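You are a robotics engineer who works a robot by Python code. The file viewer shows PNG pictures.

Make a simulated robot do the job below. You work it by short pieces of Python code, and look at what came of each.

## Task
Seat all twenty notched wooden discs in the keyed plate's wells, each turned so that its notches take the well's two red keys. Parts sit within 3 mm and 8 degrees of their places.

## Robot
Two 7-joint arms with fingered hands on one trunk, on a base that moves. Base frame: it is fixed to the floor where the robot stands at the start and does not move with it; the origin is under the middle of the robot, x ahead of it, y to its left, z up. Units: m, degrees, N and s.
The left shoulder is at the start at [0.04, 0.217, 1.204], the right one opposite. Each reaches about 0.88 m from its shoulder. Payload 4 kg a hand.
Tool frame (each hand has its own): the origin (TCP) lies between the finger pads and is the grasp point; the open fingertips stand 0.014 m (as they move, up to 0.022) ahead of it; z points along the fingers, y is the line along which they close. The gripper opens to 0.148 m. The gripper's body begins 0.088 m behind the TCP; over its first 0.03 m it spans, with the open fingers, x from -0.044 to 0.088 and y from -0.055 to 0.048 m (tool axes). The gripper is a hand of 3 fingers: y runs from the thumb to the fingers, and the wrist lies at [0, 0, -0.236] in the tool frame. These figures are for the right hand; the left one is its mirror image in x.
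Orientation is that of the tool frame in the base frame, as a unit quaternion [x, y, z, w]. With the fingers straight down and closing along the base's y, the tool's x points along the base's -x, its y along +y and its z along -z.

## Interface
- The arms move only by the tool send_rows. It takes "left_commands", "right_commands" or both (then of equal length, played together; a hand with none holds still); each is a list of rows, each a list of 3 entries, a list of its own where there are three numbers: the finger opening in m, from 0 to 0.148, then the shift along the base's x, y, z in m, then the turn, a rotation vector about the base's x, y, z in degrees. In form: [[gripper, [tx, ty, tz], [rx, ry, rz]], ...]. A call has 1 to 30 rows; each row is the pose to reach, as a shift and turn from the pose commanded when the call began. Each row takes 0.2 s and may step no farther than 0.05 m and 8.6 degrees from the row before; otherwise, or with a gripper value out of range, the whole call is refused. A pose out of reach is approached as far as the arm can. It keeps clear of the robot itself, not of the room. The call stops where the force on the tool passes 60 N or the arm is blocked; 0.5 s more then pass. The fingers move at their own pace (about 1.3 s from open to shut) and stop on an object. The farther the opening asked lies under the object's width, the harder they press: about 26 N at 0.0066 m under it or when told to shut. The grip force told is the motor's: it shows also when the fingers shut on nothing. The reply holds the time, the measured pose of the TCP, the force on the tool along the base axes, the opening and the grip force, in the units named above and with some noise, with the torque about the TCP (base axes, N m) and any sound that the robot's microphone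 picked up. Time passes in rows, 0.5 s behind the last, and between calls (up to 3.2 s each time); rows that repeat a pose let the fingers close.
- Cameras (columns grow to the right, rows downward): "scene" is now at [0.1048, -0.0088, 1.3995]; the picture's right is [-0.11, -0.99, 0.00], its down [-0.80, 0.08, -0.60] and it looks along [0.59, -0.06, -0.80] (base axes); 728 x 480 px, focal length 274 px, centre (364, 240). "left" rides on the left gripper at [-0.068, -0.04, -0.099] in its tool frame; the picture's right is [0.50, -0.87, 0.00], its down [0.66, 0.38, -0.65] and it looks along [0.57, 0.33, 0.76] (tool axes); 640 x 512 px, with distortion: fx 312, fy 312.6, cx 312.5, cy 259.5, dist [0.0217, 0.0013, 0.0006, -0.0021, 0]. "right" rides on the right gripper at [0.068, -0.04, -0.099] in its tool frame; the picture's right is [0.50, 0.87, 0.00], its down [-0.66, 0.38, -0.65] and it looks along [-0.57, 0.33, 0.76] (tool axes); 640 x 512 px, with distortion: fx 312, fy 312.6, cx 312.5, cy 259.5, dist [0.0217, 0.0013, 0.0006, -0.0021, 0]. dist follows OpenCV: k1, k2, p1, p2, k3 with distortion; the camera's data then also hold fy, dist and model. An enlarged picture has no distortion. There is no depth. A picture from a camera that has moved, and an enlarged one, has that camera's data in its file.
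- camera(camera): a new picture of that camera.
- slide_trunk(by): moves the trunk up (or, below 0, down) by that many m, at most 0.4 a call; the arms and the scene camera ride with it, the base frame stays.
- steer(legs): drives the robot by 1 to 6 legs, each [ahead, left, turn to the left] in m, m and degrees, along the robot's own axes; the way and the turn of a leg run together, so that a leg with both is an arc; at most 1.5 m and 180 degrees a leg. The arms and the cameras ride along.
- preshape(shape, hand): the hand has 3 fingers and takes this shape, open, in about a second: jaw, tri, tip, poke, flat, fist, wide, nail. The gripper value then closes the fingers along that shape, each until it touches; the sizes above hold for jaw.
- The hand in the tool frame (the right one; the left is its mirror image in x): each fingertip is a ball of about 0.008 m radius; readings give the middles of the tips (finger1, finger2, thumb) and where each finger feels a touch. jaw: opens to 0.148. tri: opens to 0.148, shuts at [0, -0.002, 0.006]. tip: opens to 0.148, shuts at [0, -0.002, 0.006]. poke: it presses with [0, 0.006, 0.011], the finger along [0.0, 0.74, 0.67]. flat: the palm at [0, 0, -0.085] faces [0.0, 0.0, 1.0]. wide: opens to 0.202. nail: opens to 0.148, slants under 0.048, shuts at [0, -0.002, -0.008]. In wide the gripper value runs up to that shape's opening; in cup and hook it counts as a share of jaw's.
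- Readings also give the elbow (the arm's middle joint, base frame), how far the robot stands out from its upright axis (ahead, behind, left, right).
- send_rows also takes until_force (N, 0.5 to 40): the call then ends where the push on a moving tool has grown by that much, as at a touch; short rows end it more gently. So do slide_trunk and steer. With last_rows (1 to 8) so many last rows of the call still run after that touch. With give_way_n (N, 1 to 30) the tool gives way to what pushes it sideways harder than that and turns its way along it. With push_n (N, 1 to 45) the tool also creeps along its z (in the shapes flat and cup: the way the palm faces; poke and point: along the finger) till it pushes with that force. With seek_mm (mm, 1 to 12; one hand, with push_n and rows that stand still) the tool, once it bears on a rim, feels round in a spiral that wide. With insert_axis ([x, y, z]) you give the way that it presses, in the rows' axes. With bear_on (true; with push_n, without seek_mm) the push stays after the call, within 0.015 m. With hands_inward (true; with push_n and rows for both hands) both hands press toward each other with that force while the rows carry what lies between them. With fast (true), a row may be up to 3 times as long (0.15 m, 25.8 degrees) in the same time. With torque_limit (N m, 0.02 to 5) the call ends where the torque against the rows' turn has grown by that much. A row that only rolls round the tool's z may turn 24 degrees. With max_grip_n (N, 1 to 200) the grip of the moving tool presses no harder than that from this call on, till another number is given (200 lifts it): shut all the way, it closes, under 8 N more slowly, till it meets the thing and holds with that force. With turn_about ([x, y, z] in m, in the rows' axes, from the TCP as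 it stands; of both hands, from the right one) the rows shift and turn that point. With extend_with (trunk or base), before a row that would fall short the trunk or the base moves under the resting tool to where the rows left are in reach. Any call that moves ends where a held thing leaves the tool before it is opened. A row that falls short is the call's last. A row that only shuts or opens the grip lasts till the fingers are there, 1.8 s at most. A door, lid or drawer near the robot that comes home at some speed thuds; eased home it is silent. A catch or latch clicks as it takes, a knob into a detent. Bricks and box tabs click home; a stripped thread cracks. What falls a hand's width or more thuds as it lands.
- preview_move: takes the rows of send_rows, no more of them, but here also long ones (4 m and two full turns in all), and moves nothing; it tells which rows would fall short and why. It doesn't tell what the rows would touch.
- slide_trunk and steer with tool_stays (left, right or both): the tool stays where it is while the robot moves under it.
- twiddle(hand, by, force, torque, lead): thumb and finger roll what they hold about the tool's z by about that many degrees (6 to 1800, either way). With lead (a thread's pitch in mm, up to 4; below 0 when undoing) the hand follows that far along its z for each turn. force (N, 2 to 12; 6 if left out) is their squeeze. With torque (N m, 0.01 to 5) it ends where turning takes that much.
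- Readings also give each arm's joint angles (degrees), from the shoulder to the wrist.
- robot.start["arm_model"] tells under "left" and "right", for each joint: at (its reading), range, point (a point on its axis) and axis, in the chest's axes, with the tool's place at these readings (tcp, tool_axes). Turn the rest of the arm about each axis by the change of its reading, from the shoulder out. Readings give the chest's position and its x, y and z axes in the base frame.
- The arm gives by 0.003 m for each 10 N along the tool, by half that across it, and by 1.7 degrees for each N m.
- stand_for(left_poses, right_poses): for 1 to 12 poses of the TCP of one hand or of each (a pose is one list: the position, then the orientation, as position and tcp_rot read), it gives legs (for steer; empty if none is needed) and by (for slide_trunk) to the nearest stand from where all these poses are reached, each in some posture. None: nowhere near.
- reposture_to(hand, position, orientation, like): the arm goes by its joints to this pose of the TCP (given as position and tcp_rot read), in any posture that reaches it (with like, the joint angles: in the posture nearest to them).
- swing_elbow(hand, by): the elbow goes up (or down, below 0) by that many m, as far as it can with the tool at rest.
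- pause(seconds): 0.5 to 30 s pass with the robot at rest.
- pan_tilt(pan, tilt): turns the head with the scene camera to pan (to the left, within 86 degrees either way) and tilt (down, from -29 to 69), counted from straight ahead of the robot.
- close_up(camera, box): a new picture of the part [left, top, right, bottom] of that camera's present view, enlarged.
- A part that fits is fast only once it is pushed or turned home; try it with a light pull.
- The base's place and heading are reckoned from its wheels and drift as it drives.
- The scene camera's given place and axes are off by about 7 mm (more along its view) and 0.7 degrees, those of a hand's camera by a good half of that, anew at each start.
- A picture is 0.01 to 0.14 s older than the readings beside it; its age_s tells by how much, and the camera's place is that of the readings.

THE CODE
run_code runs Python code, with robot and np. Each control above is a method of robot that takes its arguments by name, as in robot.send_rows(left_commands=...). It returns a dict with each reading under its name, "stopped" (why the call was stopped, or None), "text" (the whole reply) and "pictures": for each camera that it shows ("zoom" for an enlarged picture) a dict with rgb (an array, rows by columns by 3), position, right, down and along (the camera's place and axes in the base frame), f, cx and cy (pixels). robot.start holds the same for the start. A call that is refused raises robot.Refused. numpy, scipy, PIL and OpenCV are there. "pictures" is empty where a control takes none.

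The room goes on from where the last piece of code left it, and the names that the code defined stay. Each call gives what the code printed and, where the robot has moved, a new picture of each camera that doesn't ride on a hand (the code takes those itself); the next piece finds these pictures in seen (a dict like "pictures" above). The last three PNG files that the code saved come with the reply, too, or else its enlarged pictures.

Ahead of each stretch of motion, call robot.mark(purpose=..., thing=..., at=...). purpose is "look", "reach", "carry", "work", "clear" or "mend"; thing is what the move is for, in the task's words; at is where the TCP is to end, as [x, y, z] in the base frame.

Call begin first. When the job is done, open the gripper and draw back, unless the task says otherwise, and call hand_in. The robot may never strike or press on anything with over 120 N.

Request:
begin()

```text
The code runs in /workdir/runs/start0.
t: 0.0
left_position: [0.4399, 0.1053, 1.1301]
left_tcp_rot: [-0.001, 1.0, 0.0, -0.001]
left_contact_force: [0.0, -0.2, 0.2]
left_wrist_torque: [-0.01, -0.06, 0.0]
left_gripper_width: 0.1479
left_grasp_force: 0.0
left_shape: jaw
left_fingertips: [[-0.071, 0.0419, 0.0058], [0.0715, 0.041, 0.006], [-0.0007, -0.082, 0.0064]]
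left_joint angles: [110.1, 29.2, -86.3, 105.7, -111.0, 121.1, -53.0]
left_elbow: [0.3513, 0.3685, 1.321]
right_position: [0.3425, -0.171, 1.1376]
right_tcp_rot: [0.001, 1.0, 0.001, -0.001]
right_contact_force: [-0.1, -0.6, 0.3]
right_wrist_torque: [-0.03, 0.01, 0.01]
right_gripper_width: 0.1481
right_grasp_force: 0.2
right_shape: jaw
right_fingertips: [[0.0707, 0.0402, 0.006], [-0.071, 0.0414, 0.0061], [0.0002, -0.0821, 0.0058]]
right_joint angles: [103.1, 40.6, -68.2, 127.6, -113.8, 135.9, 132.2]
right_elbow: [0.3253, -0.4327, 1.2812]
trunk travel left (down, up): [-0.375, 0.131]
robot x, y, heading: [-0.0024, -0.0, 0.0]
stands out: [0.535, 0.276, 0.429, 0.507]
chest position: [0.0052, -0.0006, 1.2027]
chest axes: [[1.0, 0.0, -0.0044], [0.0, 1.0, 0.0004], [0.0044, -0.0004, 1.0]]
head pan, tilt: [-6.0, 53.0]
at 0 s; pictures: scene
```

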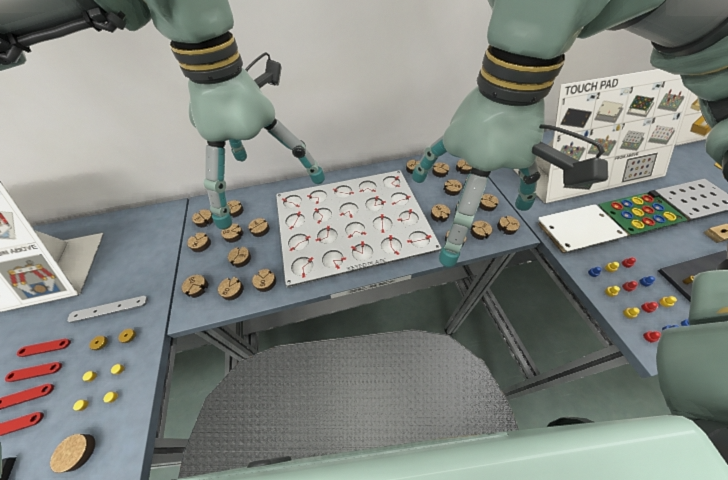

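```python
import numpy as np, cv2, json
from PIL import Image
print(robot.start.keys())
print({k:v for k,v in robot.start['pictures']['scene'].items() if k!='rgb'})
print(robot.start['arm_model'])
def save(p,name):
    Image.fromarray(p['rgb']).save(name)
r=robot.close_up(camera='scene',box=[265,155,455,295]); print(r['text']); z=r['pictures']['zoom']; print({k:v for k,v in z.items() if k!='rgb'}, z['rgb'].shape); save(z,'z1.png')
r=robot.camera(camera='left'); L0=r['pictures']['left']; save(L0,'l.png'); print({k:v for k,v in L0.items() if k!='rgb'})
r=robot.camera(camera='right'); R0=r['pictures']['right']; save(R0,'r.png')
```

```text
dict_keys(['stopped', 'text', 't', 'left_position', 'left_tcp_rot', 'left_contact_force', 'left_wrist_torque', 'left_gripper_width', 'left_grasp_force', 'left_shape', 'left_fingertips', 'left_joint angles', 'left_elbow', 'right_position', 'right_tcp_rot', 'right_contact_force', 'right_wrist_torque', 'right_gripper_width', 'right_grasp_force', 'right_shape', 'right_fingertips', 'right_joint angles', 'right_elbow', 'trunk travel left (down, up)', 'robot x, y, heading', 'stands out', 'chest position', 'chest axes', 'head pan, tilt', 'pictures', 'arm_model'])
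{'position': array([ 0.1048, -0.0088,  1.3995]), 'right': array([-1.052e-01, -9.944e-01,  1.000e-04]), 'down': array([-0.7968,  0.0842, -0.5984]), 'along': array([ 0.595 , -0.063 , -0.8012]), 'f': 274.3, 'cx': 364.0, 'cy': 240.0, 'age_s': 0.049}
{'left': {'at': [110.08, 29.18, -86.28, 105.7, -111.03, 121.12, -52.97], 'range': [[-66.0, 170.0], [-23.0, 147.0], [-147.0, 147.0], [2.0, 144.0], [-164.0, 164.0], [-164.0, 164.0], [-172.0, 172.0]], 'point': [[0.0347, 0.1468, 0.0009], [0.0347, 0.217, 0.0009], [0.1244, 0.2704, 0.0341], [0.3468, 0.3689, 0.1185], [0.3914, 0.2897, 0.1416], [0.4285, 0.1063, 0.1679], [0.4289, 0.1063, 0.1129]], 'axis': [[0.0, -1.0, 0.0004], [-0.3474, 0.0003, 0.9377], [-0.8187, -0.4877, -0.3031], [0.3763, -0.0569, -0.9248], [-0.196, 0.9706, -0.1395], [0.5169, 0.6921, 0.5038], [-0.0078, 0.0006, 1.0]], 'slides': [False, False, False, False, False, False, False], 'tcp': [0.4303, 0.1062, -0.0678], 'tool_axes': [[-1.0, -0.0009, -0.0078], [-0.0009, 1.0, -0.0006], [0.0078, -0.0006, -1.0]]}, 'right': {'at': [103.06, 40.6, -68.24, 127.65, -113.78, 135.87, 132.22], 'range': [[-66.0, 170.0], [-23.0, 147.0], [-147.0, 147.0], [2.0, 144.0], [-164.0, 164.0], [-164.0, 164.0], [-172.0, 172.0]], 'point': [[0.0347, -0.146, 0.001], [0.0347, -0.2161, 0.0011], [0.1157, -0.2874, 0.0202], [0.3197, -0.4326, 0.08], [0.3418, -0.3501, 0.119], [0.3318, -0.1696, 0.1736], [0.3321, -0.1695, 0.1186]], 'axis': [[0.0, -1.0, 0.0004], [0.2302, -0.0003, -0.9731], [0.7389, -0.6507, 0.175], [-0.4486, -0.2812, 0.8483], [-0.0532, 0.9559, 0.2888], [-0.5769, 0.6432, -0.5035], [0.007, 0.0012, -1.0]], 'slides': [False, False, False, False, False, False, False], 'tcp': [0.3334, -0.1693, -0.0621], 'tool_axes': [[-1.0, 0.0022, -0.007], [0.0022, 1.0, 0.0012], [0.007, 0.0012, -1.0]]}}
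3.43 times; it has an f, cx and cy of its own
{'position': array([ 0.1048, -0.0088,  1.3995]), 'right': array([-1.052e-01, -9.944e-01,  1.000e-04]), 'down': array([-0.7968,  0.0842, -0.5984]), 'along': array([ 0.595 , -0.063 , -0.8012]), 'f': 940.3, 'cx': 377.7, 'cy': 291.4, 'age_s': 0.049} (480, 728, 3)
{'position': array([0.5085, 0.065 , 1.2307]), 'right': array([-0.4996, -0.8663,  0.0009]), 'down': array([-0.655 ,  0.3785,  0.6539]), 'along': array([-0.5668,  0.3261, -0.7566]), 'f': 312.0, 'cx': 312.5, 'cy': 259.5, 'fy': 312.6, 'dist': array([ 0.0217,  0.0013,  0.0006, -0.0021,  0.    ]), 'model': 'radial', 'age_s': 0.038}
at 0 s; pictures: z1.png, l.png, r.png
```

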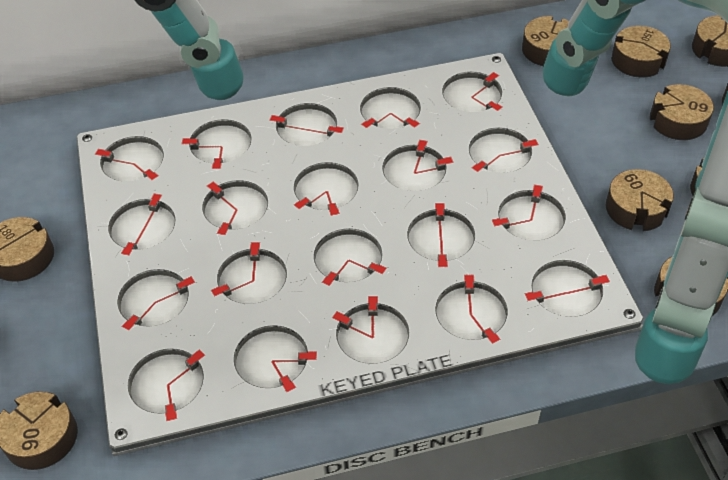

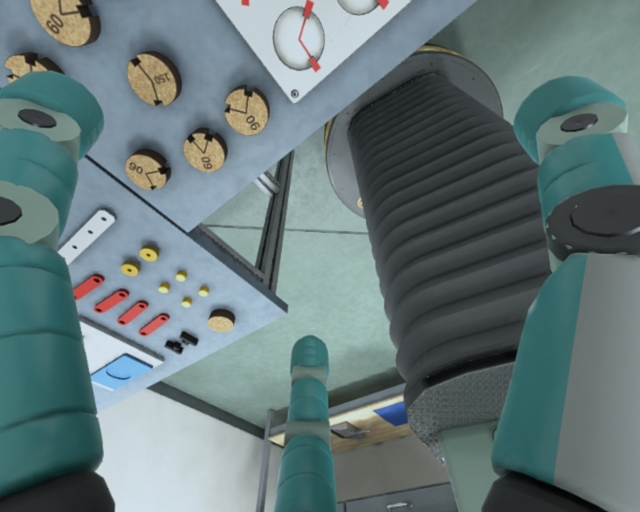

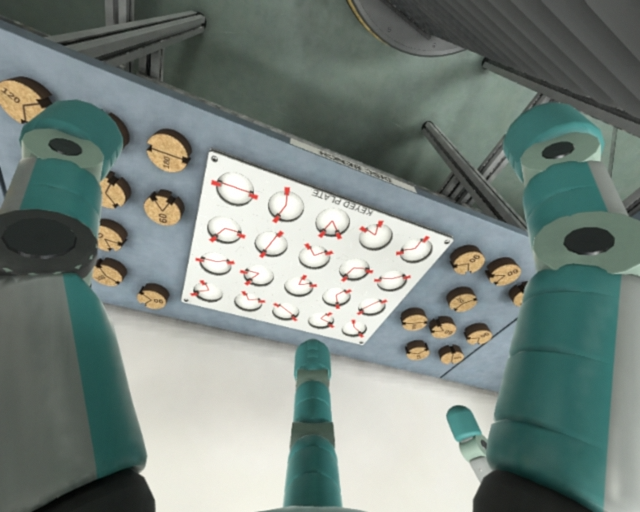

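```python
r=robot.close_up(camera='scene',box=[170,190,300,310]); zl=r['pictures']['zoom']; save(zl,'z1.png');print(r['text'])
r=robot.close_up(camera='scene',box=[395,145,545,255]); zr=r['pictures']['zoom']; save(zr,'z2.png')
r=robot.close_up(camera='right',box=[160,130,480,370]); zR=r['pictures']['zoom']; save(zR,'z3.png');print({k:v for k,v in zR.items() if k!='rgb'}, zR['rgb'].shape)
```

```text
4.00 times; it has an f, cx and cy of its own
{'position': array([ 0.2743, -0.2101,  1.2375]), 'right': array([-0.4982,  0.867 ,  0.0021]), 'down': array([0.6572, 0.3759, 0.6533]), 'along': array([ 0.5656,  0.3269, -0.7571]), 'f': 627.3, 'cx': 304.1, 'cy': 274.9, 'age_s': 0.049} (512, 640, 3)
at 0 s; pictures: z1.png, z2.png, z3.png
```

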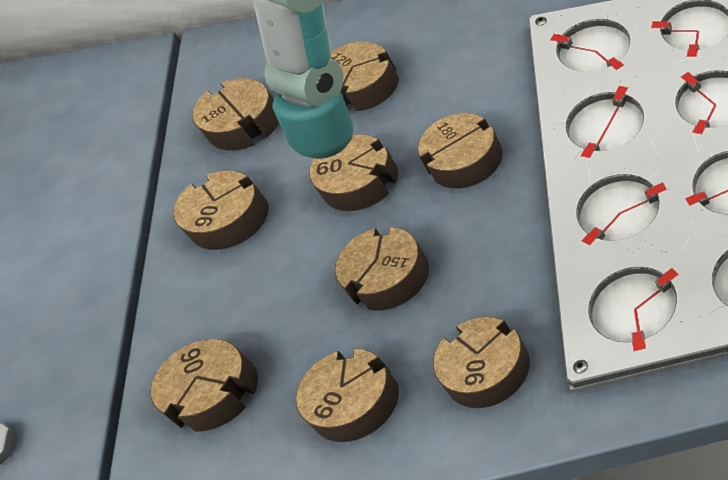

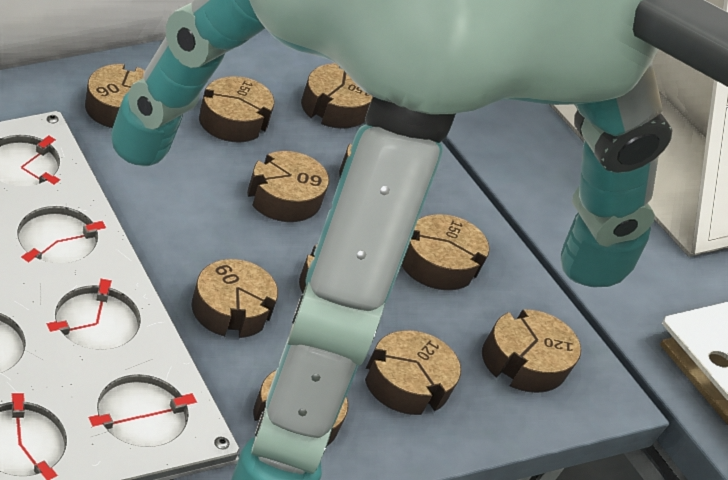

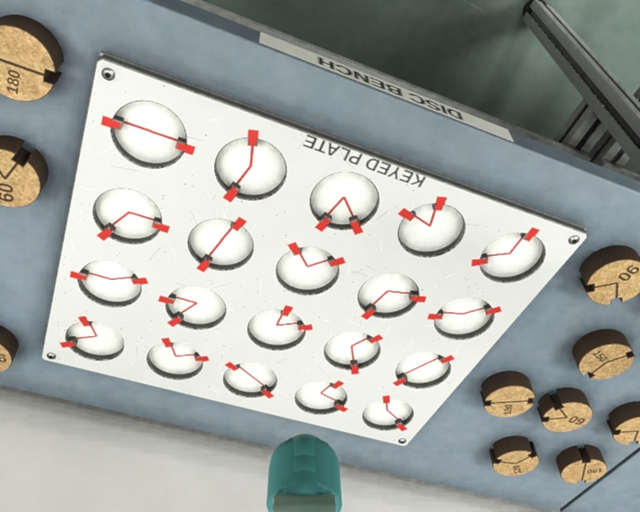

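```python
def ray(p,u,v):
    if 'dist' in p and p.get('dist') is not None and np.any(p['dist']):
        K=np.array([[p['f'],0,p['cx']],[0,p.get('fy',p['f']),p['cy']],[0,0,1]])
        x,y=cv2.undistortPoints(np.array([[[u,v]]],float),K,np.array(p['dist']))[0,0]
    else:
        x=(u-p['cx'])/p['f']; y=(v-p['cy'])/p.get('fy',p['f'])
    d=x*np.array(p['right'])+y*np.array(p['down'])+np.array(p['along'])
    return np.array(p['position']),d/np.linalg.norm(d)
def onz(p,u,v,z):
    o,d=ray(p,u,v); return o+d*(z-o[2])/d[2]
def proj(p,X):
    X=np.atleast_2d(X)-np.array(p['position'])
    c=np.stack([X@p['right'],X@p['down'],X@p['along']],1)
    x=c[:,0]/c[:,2]; y=c[:,1]/c[:,2]
    if p.get('dist') is not None:
        k1,k2,p1,p2,k3=p['dist']; r2=x*x+y*y; s=1+k1*r2+k2*r2*r2+k3*r2**3
        x,y=x*s+2*p1*x*y+p2*(r2+2*x*x), y*s+p1*(r2+2*y*y)+2*p2*x*y
    return np.stack([p['f']*x+p['cx'],p.get('fy',p['f'])*y+p['cy']],1)
def tri(obs):
    A=np.zeros((3,3));b=np.zeros(3)
    rs=[ray(*o) for o in obs]
    for o,d in rs:
        M=np.eye(3)-np.outer(d,d);A+=M;b+=M@o
    X=np.linalg.solve(A,b)
    return X,[np.linalg.norm((np.eye(3)-np.outer(d,d))@(X-o)) for o,d in rs]
np.set_printoptions(precision=4,suppress=True,linewidth=160)
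for a,b in [((87,138),(402,441)),((496,59),(51,356)),((629,314),(108,74)),((121,434),(573,239))]:
    print(tri([(z,*a),(zR,*b)]))
print(tri([(z,121,434),(L0,295,93)]))
print(tri([(zR,573,239),(L0,295,93)]))
```

```text
(array([0.7286, 0.1795, 0.8286]), [np.float64(0.006204427012150776), np.float64(0.006204427012151058)])
(array([ 0.7957, -0.1941,  0.8225]), [np.float64(0.0020598947907344432), np.float64(0.0020598947907345144)])
(array([ 0.4899, -0.2377,  0.8276]), [np.float64(0.0009032366051589237), np.float64(0.0009032366051588588)])
(array([0.4308, 0.134 , 0.8305]), [np.float64(0.004646917988903102), np.float64(0.004646917988903143)])
(array([0.4353, 0.1336, 0.8134]), [np.float64(0.0029475837310432187), np.float64(0.0029475837310432734)])
(array([0.4364, 0.1298, 0.8352]), [np.float64(0.004038734251876742), np.float64(0.004038734251876725)])
at 0 s; pictures: none, as the robot has not moved
```

```python
r=robot.close_up(camera='scene',box=[275,220,396,300]); a=r['pictures']['zoom']; save(a,'z1.png');print(r['text'])
r=robot.close_up(camera='left',box=[200,10,340,150]); b=r['pictures']['zoom']; save(b,'z2.png');print(r['text'])
r=robot.close_up(camera='right',box=[140,125,270,235]); c=r['pictures']['zoom']; save(c,'z3.png');print(r['text'])
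```

```text
6.00 times; it has an f, cx and cy of its own
3.73 times; it has an f, cx and cy of its own
4.68 times; it has an f, cx and cy of its own
at 0 s; pictures: z1.png, z2.png, z3.png
```

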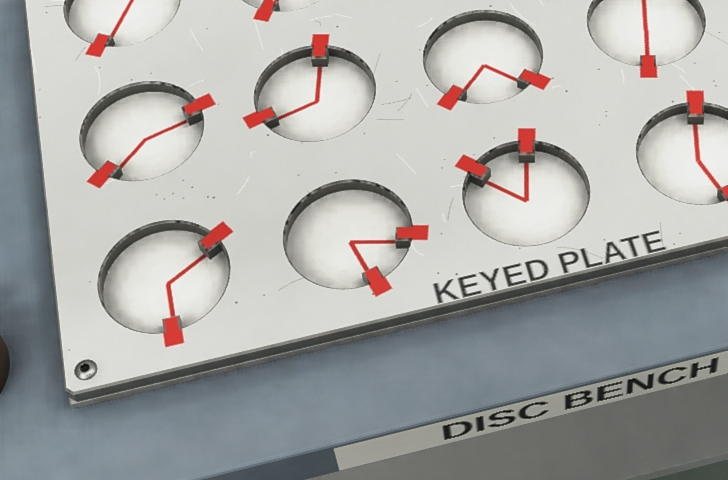

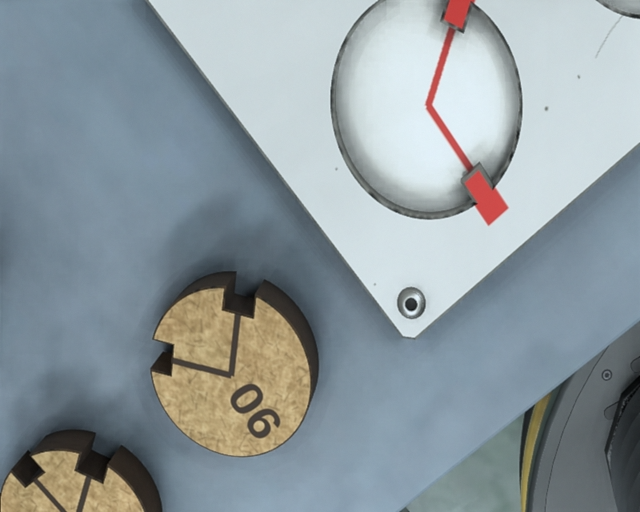

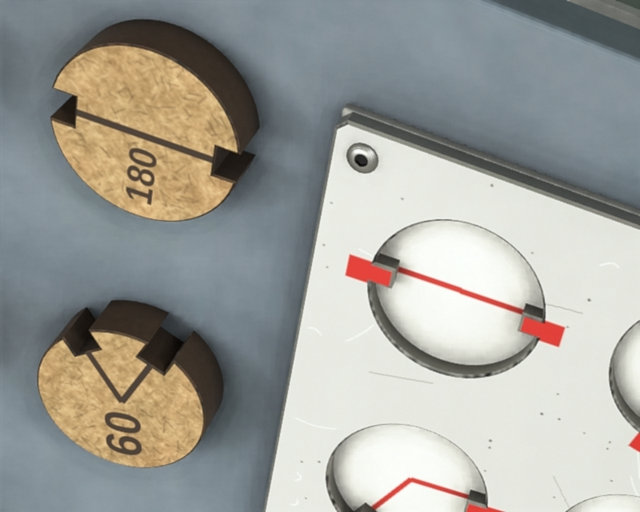

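```python
def tiles(cam,box,zoom=6.0,ov=0.12):
    W,H=(728,480) if cam=='scene' else (640,512)
    w,h=W/zoom,H/zoom
    l,t,r_,b=box
    nx=max(1,int(np.ceil((r_-l-w)/(w*(1-ov))))+1); ny=max(1,int(np.ceil((b-t-h)/(h*(1-ov))))+1)
    out=[]
    for y in (np.linspace(t,b-h,ny) if ny>1 else [max(0,min(H-h,(t+b-h)/2))]):
        for x in (np.linspace(l,r_-w,nx) if nx>1 else [max(0,min(W-w,(l+r_-w)/2))]):
            bx=[int(round(x)),int(round(y)),int(round(x+w)),int(round(y+h))]
            out.append(robot.close_up(camera=cam,box=bx)['pictures']['zoom'])
    return out
def mosaic(ts):
    # join tiles (same place and axes) into one pinhole picture
    f=np.median([t['f'] for t in ts])
    lo=np.min([[(-t['cx'])/t['f'],(-t['cy'])/t['f']] for t in ts],0)
    hi=np.max([[(t['rgb'].shape[1]-t['cx'])/t['f'],(t['rgb'].shape[0]-t['cy'])/t['f']] for t in ts],0)
    cx,cy=-lo*f; W,H=np.ceil((hi-lo)*f).astype(int)
    acc=np.zeros((H,W,3),np.float32); ws=np.zeros((H,W),np.float32)
    for t in ts:
        s=f/t['f']; M=np.array([[s,0,cx-s*t['cx']],[0,s,cy-s*t['cy']]])
        h,w=t['rgb'].shape[:2]
        wt=np.minimum.outer(np.minimum(np.arange(h),np.arange(h)[::-1]),np.minimum(np.arange(w),np.arange(w)[::-1])).astype(np.float32)**2
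        ww=cv2.warpAffine(wt,M,(W,H))
        acc+=cv2.warpAffine(t['rgb'].astype(np.float32),M,(W,H),borderMode=cv2.BORDER_REPLICATE)*ww[...,None]; ws+=ww
    img=(acc/np.maximum(ws,1e-6)[...,None]).clip(0,255).astype(np.uint8)
    p={k:np.mean([t[k] for t in ts],0) for k in('position','right','down','along')}
    p.update(f=f,cx=cx,cy=cy,rgb=img); return p
def ortho(p,x0,x1,y0,y1,z,res=0.0005):
    # picture: up = +x, left = +y
    xs=np.arange(x1,x0,-res); ys=np.arange(y1,y0,-res)
    X,Y=np.meshgrid(xs,ys,indexing='ij')
    P=np.stack([X.ravel(),Y.ravel(),np.full(X.size,z)],1)
    uv=proj(p,P).astype(np.float32)
    return cv2.remap(p['rgb'],uv[:,0].reshape(X.shape),uv[:,1].reshape(X.shape),cv2.INTER_LINEAR)
import time
t0=time.time()
ts=tiles('scene',[165,140,545,315]); S0=mosaic(ts); print(len(ts),time.time()-t0,S0['rgb'].shape)
print(np.ptp([t['position'] for t in ts],axis=0),np.ptp([t['along'] for t in ts],axis=0))
Image.fromarray(ortho(S0,0.3,0.9,-0.55,0.45,0.828,0.0007)).save('o1.png')
ts=tiles('right',[0,60,540,380],zoom=4); Rm0=mosaic(ts); print(len(ts),time.time()-t0)
print(np.ptp([t['position'] for t in ts],axis=0),np.ptp([t['along'] for t in ts],axis=0))
Image.fromarray(ortho(Rm0,0.3,0.9,-0.55,0.45,0.828,0.0007)).save('o2.png')
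ts=tiles('left',[0,0,420,200],zoom=4); Lm0=mosaic(ts); print(len(ts),time.time()-t0)
Image.fromarray(ortho(Lm0,0.3,0.9,-0.55,0.45,0.828,0.0007)).save('o3.png')
```

```text
12 11.234532117843628 (1050, 2276, 3)
[0. 0. 0.] [0. 0. 0.]
12 25.9334933757782
[0. 0. 0.] [0. 0. 0.]
6 33.227240562438965
at 0 s; pictures: o1.png, o2.png, o3.png
```

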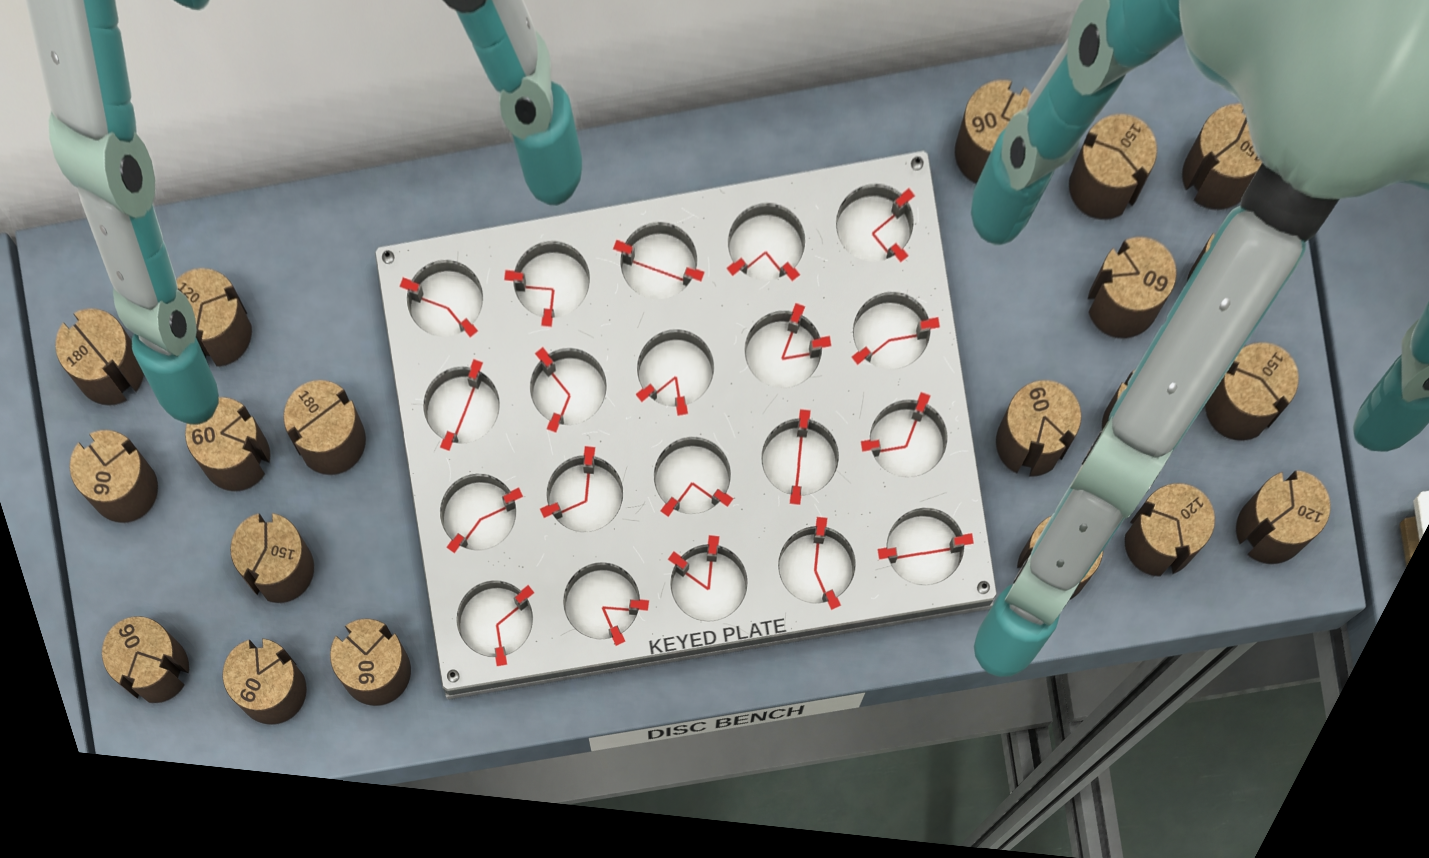

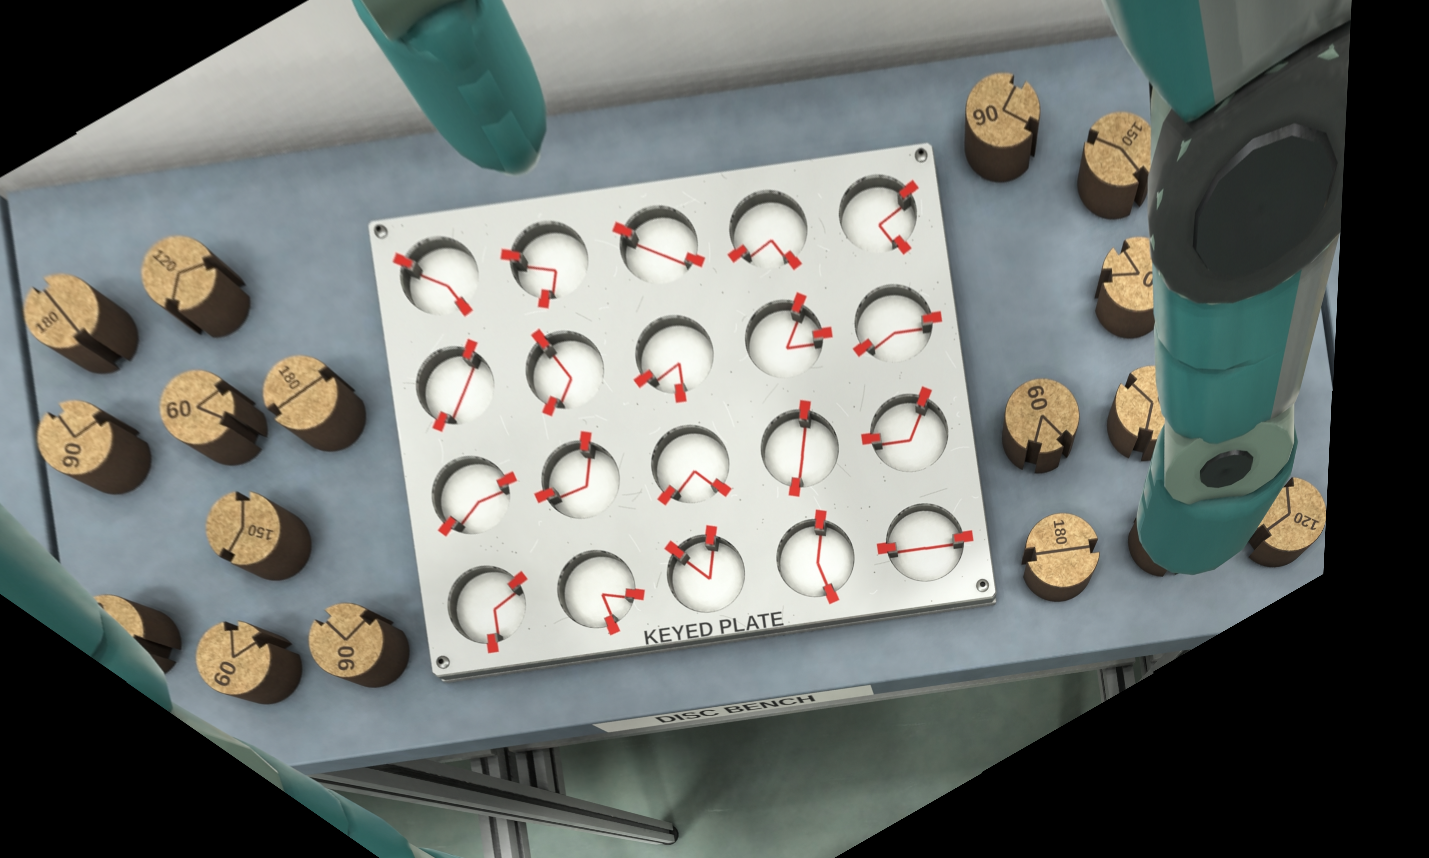

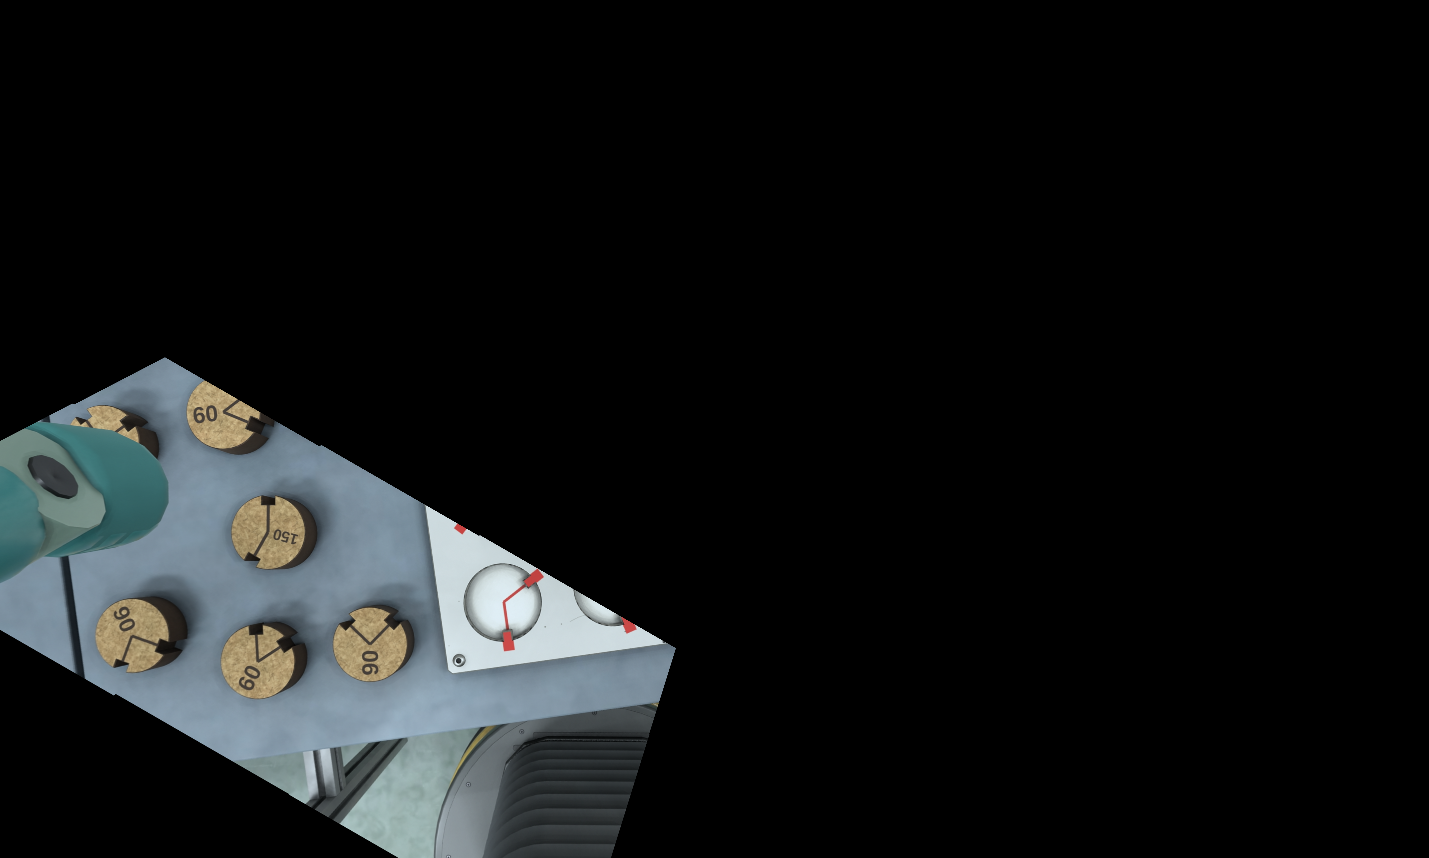

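```python
from scipy.spatial.transform import Rotation as Rot
Q0=Rot.from_quat([0,1,0,0])
def Rz(a): return Rot.from_euler('z',a,degrees=True)
def qd(yaw): return (Rz(yaw)*Q0).as_quat().tolist()
for nm,kw in {
 'R far':dict(right_poses=[[0.81,-0.25,0.84]+qd(0),[0.79,-0.41,0.84]+qd(0),[0.74,-0.16,0.90]+qd(0),[0.72,-0.01,0.90]+qd(0),[0.50,-0.2,0.84]+qd(0)]),
 'L far':dict(left_poses=[[0.69,0.31,0.84]+qd(0),[0.66,0.39,0.84]+qd(0),[0.70,0.14,0.90]+qd(0),[0.72,-0.01,0.90]+qd(0),[0.42,0.26,0.84]+qd(0)]),
 'both':dict(right_poses=[[0.81,-0.25,0.84]+qd(0),[0.79,-0.41,0.84]+qd(0),[0.74,-0.16,0.90]+qd(0),[0.72,-0.01,0.90]+qd(0),[0.50,-0.2,0.84]+qd(0)],left_poses=[[0.69,0.31,0.84]+qd(0),[0.66,0.39,0.84]+qd(0),[0.70,0.14,0.90]+qd(0),[0.72,-0.01,0.90]+qd(0),[0.42,0.26,0.84]+qd(0)])}.items():
    print(nm, robot.stand_for(**kw))
print(robot.preview_move(right_commands=[[0.1,[0.2,-0.1,-0.2],[0,0,0]],[0.1,[0.3,-0.1,-0.29],[0,0,0]],[0.1,[0.47,-0.08,-0.29],[0,0,0]]])['text'])
Image.fromarray(cv2.resize(robot.start['pictures']['scene']['rgb'],None,fx=2,fy=2,interpolation=cv2.INTER_CUBIC)).save('o1.png')
Image.fromarray(ortho(robot.start['pictures']['scene'],-0.1,1.0,-1.0,1.0,0.82,0.0016)).save('o2.png')
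```

```text
R far {'stopped': None, 'text': 'legs: [[0.15, -0.15, 0.0], [0.0, 0.0, 30.0]]\nby: 0.0', 'legs': [[0.15, -0.15, 0.0], [0.0, 0.0, 30.0]], 'by': 0.0, 'pictures': {}}
L far {'stopped': None, 'text': 'legs: [[0.15, -0.15, 0.0], [0.0, 0.0, -15.0]]\nby: -0.1', 'legs': [[0.15, -0.15, 0.0], [0.0, 0.0, -15.0]], 'by': -0.1, 'pictures': {}}
both {'stopped': None, 'text': 'legs: [[0.225, -0.225, 0.0], [0.0, 0.0, 15.0]]\nby: -0.2', 'legs': [[0.225, -0.225, 0.0], [0.0, 0.0, 15.0]], 'by': -0.2, 'pictures': {}}
right hand would fall short: row 3 (row 3: the arm is stretched; short by 0.141 m and 0.0 degrees; no clear posture reaches the last pose from here; it does with the base 0.2 m ahead and 0.0 to the left; with extend_with the robot looks for a place from which the rows are in reach)
right fingertips at the last pose, as now bent (base frame): [[0.741, -0.209, 0.843], [0.883, -0.209, 0.843], [0.812, -0.332, 0.843]]
at 0 s; pictures: scene, o1.png, o2.png
```

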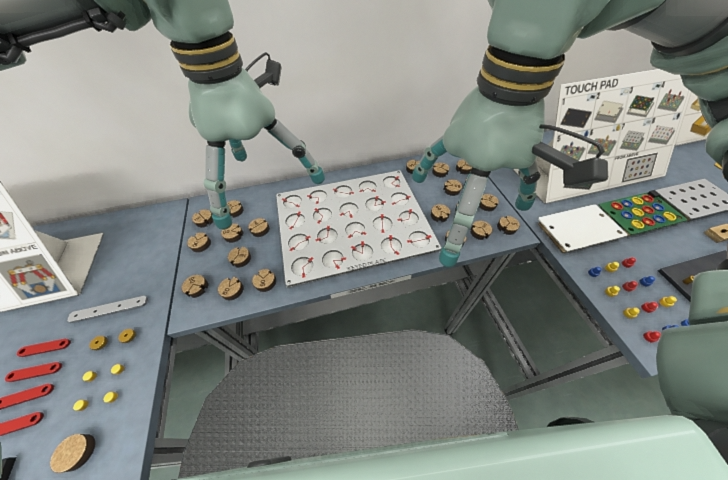

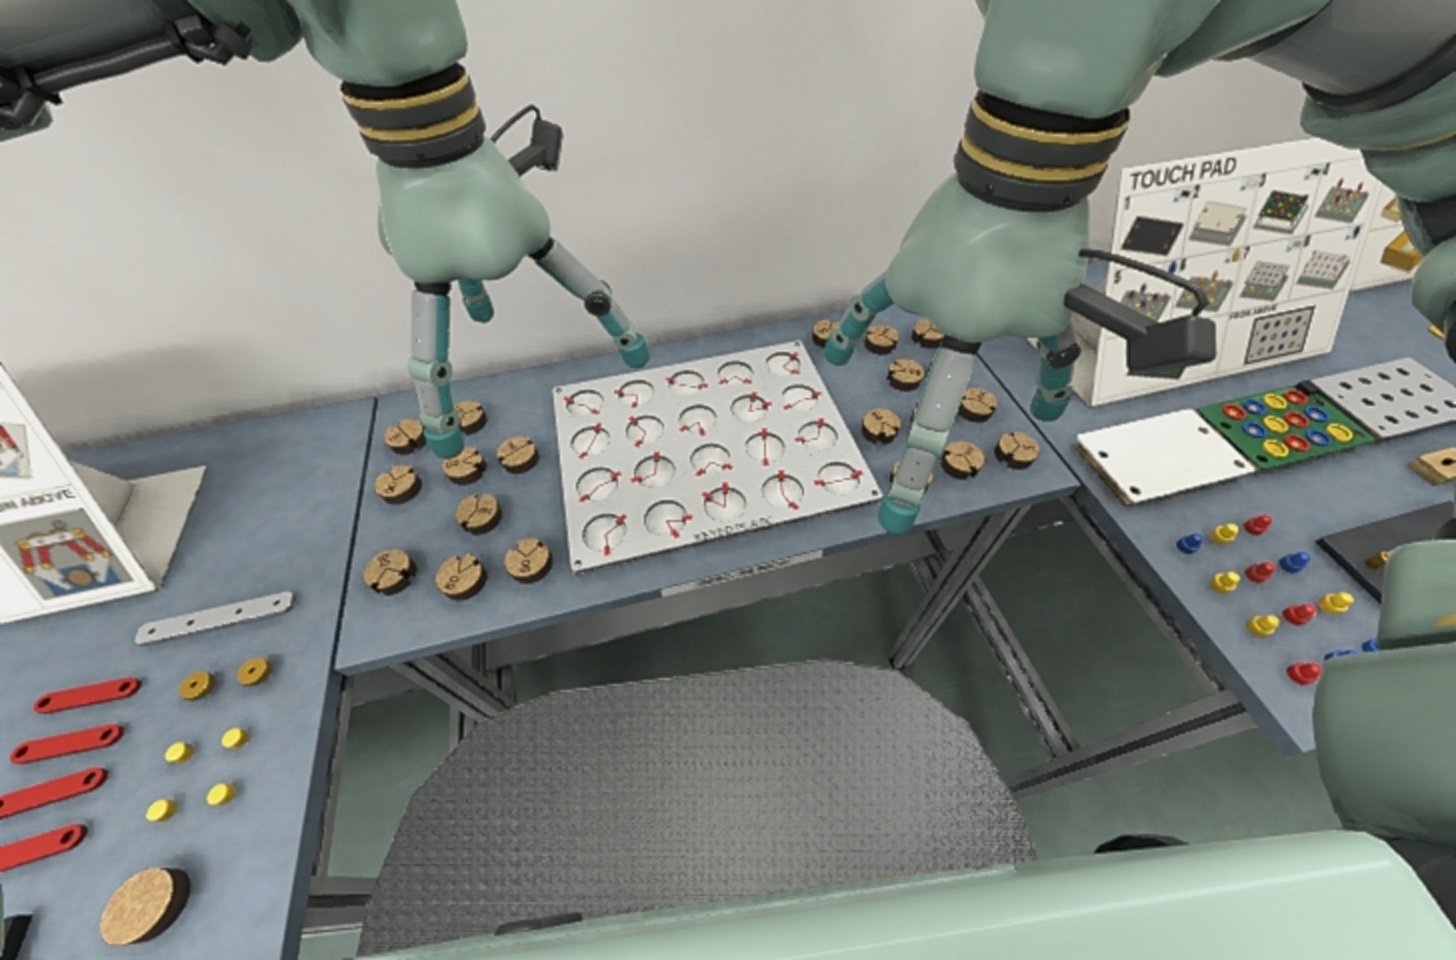

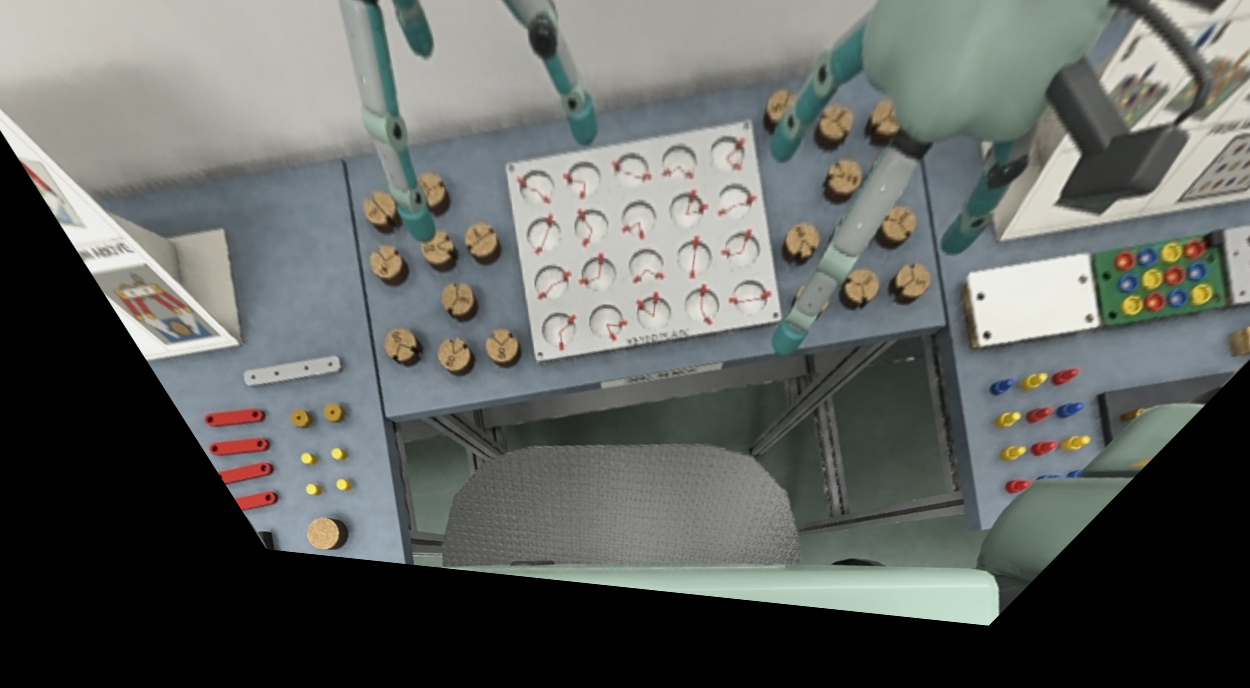

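```python
from scipy.optimize import least_squares
from scipy import ndimage as ndi
def redness(img):
    f=img.astype(np.float32); return (f[...,0]-0.5*(f[...,1]+f[...,2]))
def red_marks(p,box,zp,res=0.0002):
    x0,x1,y0,y1=box
    o=ortho(p,x0,x1,y0,y1,zp,res)
    f=o.astype(np.float32)
    m=((f[...,0]-f[...,1]>70)&(np.abs(f[...,1]-f[...,2])<35)&(f[...,0]>1.6*f[...,1])).astype(np.uint8)
    k=int(round(0.0034/res))|1
    m2=cv2.morphologyEx(m,cv2.MORPH_OPEN,cv2.getStructuringElement(cv2.MORPH_ELLIPSE,(k,k)))
    n,lab,st,ce=cv2.connectedComponentsWithStats(m2)
    out=[]
    for i in range(1,n):
        A=st[i,4]*res*res*1e6
        if A<30: continue
        X=np.array([x1-ce[i,1]*res,y1-ce[i,0]*res,zp])
        ys,xs=np.nonzero(lab==i); rc=cv2.minAreaRect(np.stack([xs,ys],1).astype(np.float32))
        out.append(dict(X=X,uv=proj(p,X)[0],A=A,wh=np.sort(rc[1])*res*1e3))
    return out
mS=red_marks(S0,(0.41,0.81,-0.26,0.2),0.828); mR=red_marks(Rm0,(0.41,0.81,-0.26,0.2),0.828); mL=red_marks(Lm0,(0.41,0.81,-0.26,0.2),0.828)
print(len(mS),len(mR),len(mL))
print(np.round([m['A'] for m in mS])); print(np.median([m['wh'] for m in mS],0),np.median([m['wh'] for m in mR],0))
# assign to wells
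def R2(a): a=np.radians(a); return np.array([[np.cos(a),-np.sin(a)],[np.sin(a),np.cos(a)]])
c0=np.array([0.607,-0.0295]); yaw0=9.0; pit=0.076
def wl(i,j,pit): return np.array([(i-1.5)*pit,(2-j)*pit])   # i: near->far, j: left->right
W={}
for m in mS:
    q=R2(-yaw0)@(m['X'][:2]-c0)
    i=int(round(q[0]/pit+1.5)); j=int(round(2-q[1]/pit)); d=q-wl(i,j,pit)
    W.setdefault((i,j),[]).append((np.degrees(np.arctan2(d[1],d[0]))%360,np.linalg.norm(d)))
for k in sorted(W): print(k,np.round(W[k],3).tolist())
```

```text
40 40 3
[79. 78. 76. 75. 75. 75. 77. 77. 78. 75. 80. 74. 80. 79. 76. 77. 76. 79. 79. 80. 75. 75. 76. 79. 79. 76. 76. 76. 77. 79. 80. 76. 79. 77. 78. 76. 78. 77. 79.
 78.]
[ 7.0797 12.7349] [ 7.192  12.9285]
(0, 0) [[295.872, 0.024], [176.517, 0.03]]
(0, 1) [[248.955, 0.026], [189.906, 0.029]]
(0, 2) [[347.455, 0.025], [50.493, 0.027]]
(0, 3) [[346.47, 0.026], [192.278, 0.028]]
(0, 4) [[269.929, 0.028], [91.256, 0.028]]
(1, 0) [[278.981, 0.025], [137.791, 0.031]]
(1, 1) [[347.209, 0.024], [109.556, 0.03]]
(1, 2) [[220.641, 0.027], [135.327, 0.03]]
(1, 3) [[346.286, 0.026], [163.388, 0.028]]
(1, 4) [[329.987, 0.028], [90.326, 0.027]]
(2, 0) [[328.365, 0.023], [151.445, 0.031]]
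(2, 1) [[36.084, 0.025], [150.102, 0.03]]
(2, 2) [[121.828, 0.029], [177.204, 0.029]]
(2, 3) [[330.851, 0.027], [270.004, 0.027]]
(2, 4) [[272.283, 0.028], [119.485, 0.027]]
(3, 0) [[69.785, 0.026], [204.306, 0.03]]
(3, 1) [[82.049, 0.028], [163.863, 0.03]]
(3, 2) [[64.703, 0.027], [236.787, 0.027]]
(3, 3) [[120.387, 0.028], [208.922, 0.027]]
(3, 4) [[301.934, 0.028], [212.135, 0.026]]
at 0 s; pictures: none, as the robot has not moved
```

```python
def camR(p): 
    M=np.stack([p['right'],p['down'],p['along']],1); U,_,Vt=np.linalg.svd(M); return U@Vt
def moved(p,dt,dr):
    # dr rotation vector (rad, base axes)
    M=Rot.from_rotvec(dr).as_matrix()@camR(p); q=dict(p); q.update(position=np.array(p['position'])+dt,right=M[:,0],down=M[:,1],along=M[:,2]); return q
keys=[(k,n) for k in sorted(W) for n in range(2)]
ang0=np.array([W[k][n][0] for k,n in keys])
def keyXY(ang,pu,pv,rk):
    return np.array([[ (k[0]-1.5)*pu+rk*np.cos(np.radians(a)),(2-k[1])*pv+rk*np.sin(np.radians(a))] for (k,n),a in zip(keys,ang)])
def toW(q,pl): # pl: x,y,z,yaw
    q=np.atleast_2d(q); return np.c_[q[:,:2]@R2(pl[3]).T+pl[:2],np.full(len(q),pl[2])+(q[:,2] if q.shape[1]>2 else 0)]
pl=np.array([*c0,0.828,yaw0])
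K0=toW(keyXY(ang0,pit,pit,0.0275),pl)
def match(ms,K,tol=0.02):
    out=[]
    for m in ms:
        d=np.linalg.norm(K[:,:2]-m['X'][:2],axis=1); i=int(np.argmin(d))
        if d[i]<tol: out.append((i,m['uv']))
    return out
oS=match(mS,K0); 
# right camera: pre-align by affine
PR=np.array([m['X'][:2] for m in mR]); 
Aff=cv2.getAffineTransform(np.float32([[0.9-231*.0007,0.45-380*.0007],[0.9-155*.0007,0.45-921*.0007],[0.9-662*.0007,0.45-443*.0007]]),np.float32([[0.9-257*.0007,0.45-388*.0007],[0.9-163*.0007,0.45-917*.0007],[0.9-676*.0007,0.45-453*.0007]]))
oR=match([dict(X=np.r_[Aff@np.r_[m['X'][:2],1],0],uv=m['uv']) for m in mR],K0)
print(len(set(i for i,_ in oS)),len(set(i for i,_ in oR)))
def res(x):
    K=toW(keyXY(x[14:],0.076,x[12],x[13]),pl); r=[]
    for p,o,d in((S0,oS,x[:6]),(Rm0,oR,x[6:12])):
        q=moved(p,d[:3],d[3:]); r.append((proj(q,K[[i for i,_ in o]])-np.array([u for _,u in o])).ravel())
    return np.concatenate(r)
s=least_squares(res,np.r_[np.zeros(12),0.076,0.0275,ang0],x_scale=np.r_[np.ones(14)*0.001,np.ones(40)])
print(np.std(s.fun),s.x[:14]); print(np.round(s.x[14:]%360,1).reshape(20,2).tolist())
```

```text
40 40
0.10163449497430059 [ 0.0036 -0.0134 -0.0007  0.0188  0.0009  0.0029  0.0023 -0.0029 -0.0075 -0.0015  0.      0.0148  0.076   0.0271]
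[[300.1, 179.9], [254.9, 195.0], [345.0, 45.0], [345.0, 194.9], [270.0, 90.0], [285.2, 134.8], [345.1, 104.9], [225.0, 134.9], [345.1, 164.9], [330.1, 89.9], [330.4, 149.9], [29.9, 149.8], [119.9, 179.8], [330.2, 270.3], [270.3, 119.9], [59.8, 209.9], [74.5, 164.8], [59.7, 240.1], [119.8, 210.0], [300.3, 210.0]]
at 0 s; pictures: none, as the robot has not moved
```

```python
ANG=np.round(s.x[14:]/15)*15%360; RK=s.x[13]
WELL={}
for idx,k in enumerate(sorted(W)):
    a,b=ANG[2*idx],ANG[2*idx+1]
    if (b-a)%360>180: a,b=b,a
    WELL[k]=dict(a=a,th=int((b-a)%360),q=wl(*k,0.076))
KP=np.c_[keyXY(ANG,0.076,0.076,RK),np.zeros(40)]   # key marks in the plate frame
def pnp(p,o,scale=1.0):
    # camera pose in the PLATE frame from matched marks
    obj=KP[[i for i,_ in o]]*scale; uv=np.array([u for _,u in o])
    Rp=Rz(pl[3]).as_matrix()
    q=dict(p); M=Rp.T@camR(p); q.update(position=Rp.T@(np.array(p['position'])-pl[:3]),right=M[:,0],down=M[:,1],along=M[:,2])
    s=least_squares(lambda d:(proj(moved(q,d[:3],d[3:]),obj)-uv).ravel(),np.zeros(6),x_scale=0.001,loss='soft_l1',f_scale=0.5)
    return moved(q,s.x[:3],s.x[3:]),np.std(s.fun)
Sp,e1=pnp(S0,oS); Rp_,e2=pnp(Rm0,oR); print(e1,e2,Sp['position'],Rp_['position'])
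print('baseline plate-scale',np.linalg.norm(Sp['position']-Rp_['position']),'given',np.linalg.norm(S0['position']-Rm0['position']))
def sample(p,P,img=None):
    uv=proj(p,P.reshape(-1,3)).astype(np.float32)
    im=p['rgb'] if img is None else img
    return cv2.remap(im,uv[:,0].reshape(P.shape[:-1]),uv[:,1].reshape(P.shape[:-1]),cv2.INTER_LINEAR).astype(np.float32)
def polar(p,c,z,rs,an):
    P=np.stack([c[0]+np.outer(np.cos(np.radians(an)),rs),c[1]+np.outer(np.sin(np.radians(an)),rs),np.full((len(an),len(rs)),z)],-1)
    return sample(p,P)
def wood(f): return np.clip(f[...,0]-f[...,2],0,None)*(f[...,0]>f[...,1]*0.98)*(f[...,1]>f[...,2])
def fit_disc(p,c,z,R=0.0258,fixR=False,span=0.006,th=None):
    c=np.array(c[:2],float); an=np.arange(0,360,2.)
    for it in range(4):
        sp=span if it<2 else 0.002
        rs=np.arange(R-sp-0.002,R+sp+0.002,0.0001)
        f=polar(p,c,z,rs,an); w=wood(f)
        ref=np.percentile(wood(polar(p,c,z,np.arange(0.005,0.022,0.0005),an)),75)
        w=np.clip(w/(0.8*ref),0,1)
        g=ndi.gaussian_filter1d(w,3,axis=1,order=1)
        ins=ndi.uniform_filter1d(w,10,axis=1); 
        sc=-g*np.roll(ins,8,1)*(1-np.roll(ins,-8,1)); sc[:,:12]=0; sc[:,-12:]=0
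        k=sc.argmax(1); ok=sc.max(1)>0.02
        if ok.sum()<20: return None
        pts=c+np.c_[np.cos(np.radians(an)),np.sin(np.radians(an))][ok]*rs[k[ok]][:,None]
        fr=fixR or it<2
        s=least_squares(lambda x:np.linalg.norm(pts-x[:2],axis=1)-(R if fr else x[2]),np.r_[c,R],loss='cauchy',f_scale=0.0006 if it==0 else 0.0002,x_scale=0.001)
        c=s.x[:2]; Rf=R if fr else s.x[2]
    inl=np.abs(s.fun)<0.0004
    an=np.arange(0,360,0.5); f=polar(p,c,z,np.arange(0.004,0.018,0.0004),an)
    v=f[...,0]; vis=np.percentile(v,75); dk=np.clip(1-v/vis,0,1)*(f[...,0]>=f[...,2]*0.95)
    prof=ndi.gaussian_filter1d(np.percentile(dk,25,axis=1)+0.3*dk.mean(1),2,mode='wrap')
    best=max(((prof+np.roll(prof,-int(t*2))).max(),t,an[(prof+np.roll(prof,-int(t*2))).argmax()]) for t in ([th] if th else (60,90,120,150,180)))
    return dict(c=c,R=Rf,n=int(inl.sum()),rms=float(np.std(s.fun[inl])),th=best[1],a=best[2],sc=float(best[0]))
oo=ortho(Sp,-0.22,0.25,-0.47,0.47,0.012,0.0007); Image.fromarray(oo).save('o1.png')
oo=ortho(Rp_,-0.22,0.25,-0.47,0.47,0.012,0.0007); Image.fromarray(oo).save('o2.png')
```

```text
0.09254459653234924 0.16413002484687975 [-0.4911  0.0854  0.5713] [-0.3549 -0.1298  0.4023]
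baseline plate-scale 0.305643030470576 given 0.3090241738116938
at 0 s; pictures: o1.png, o2.png
```

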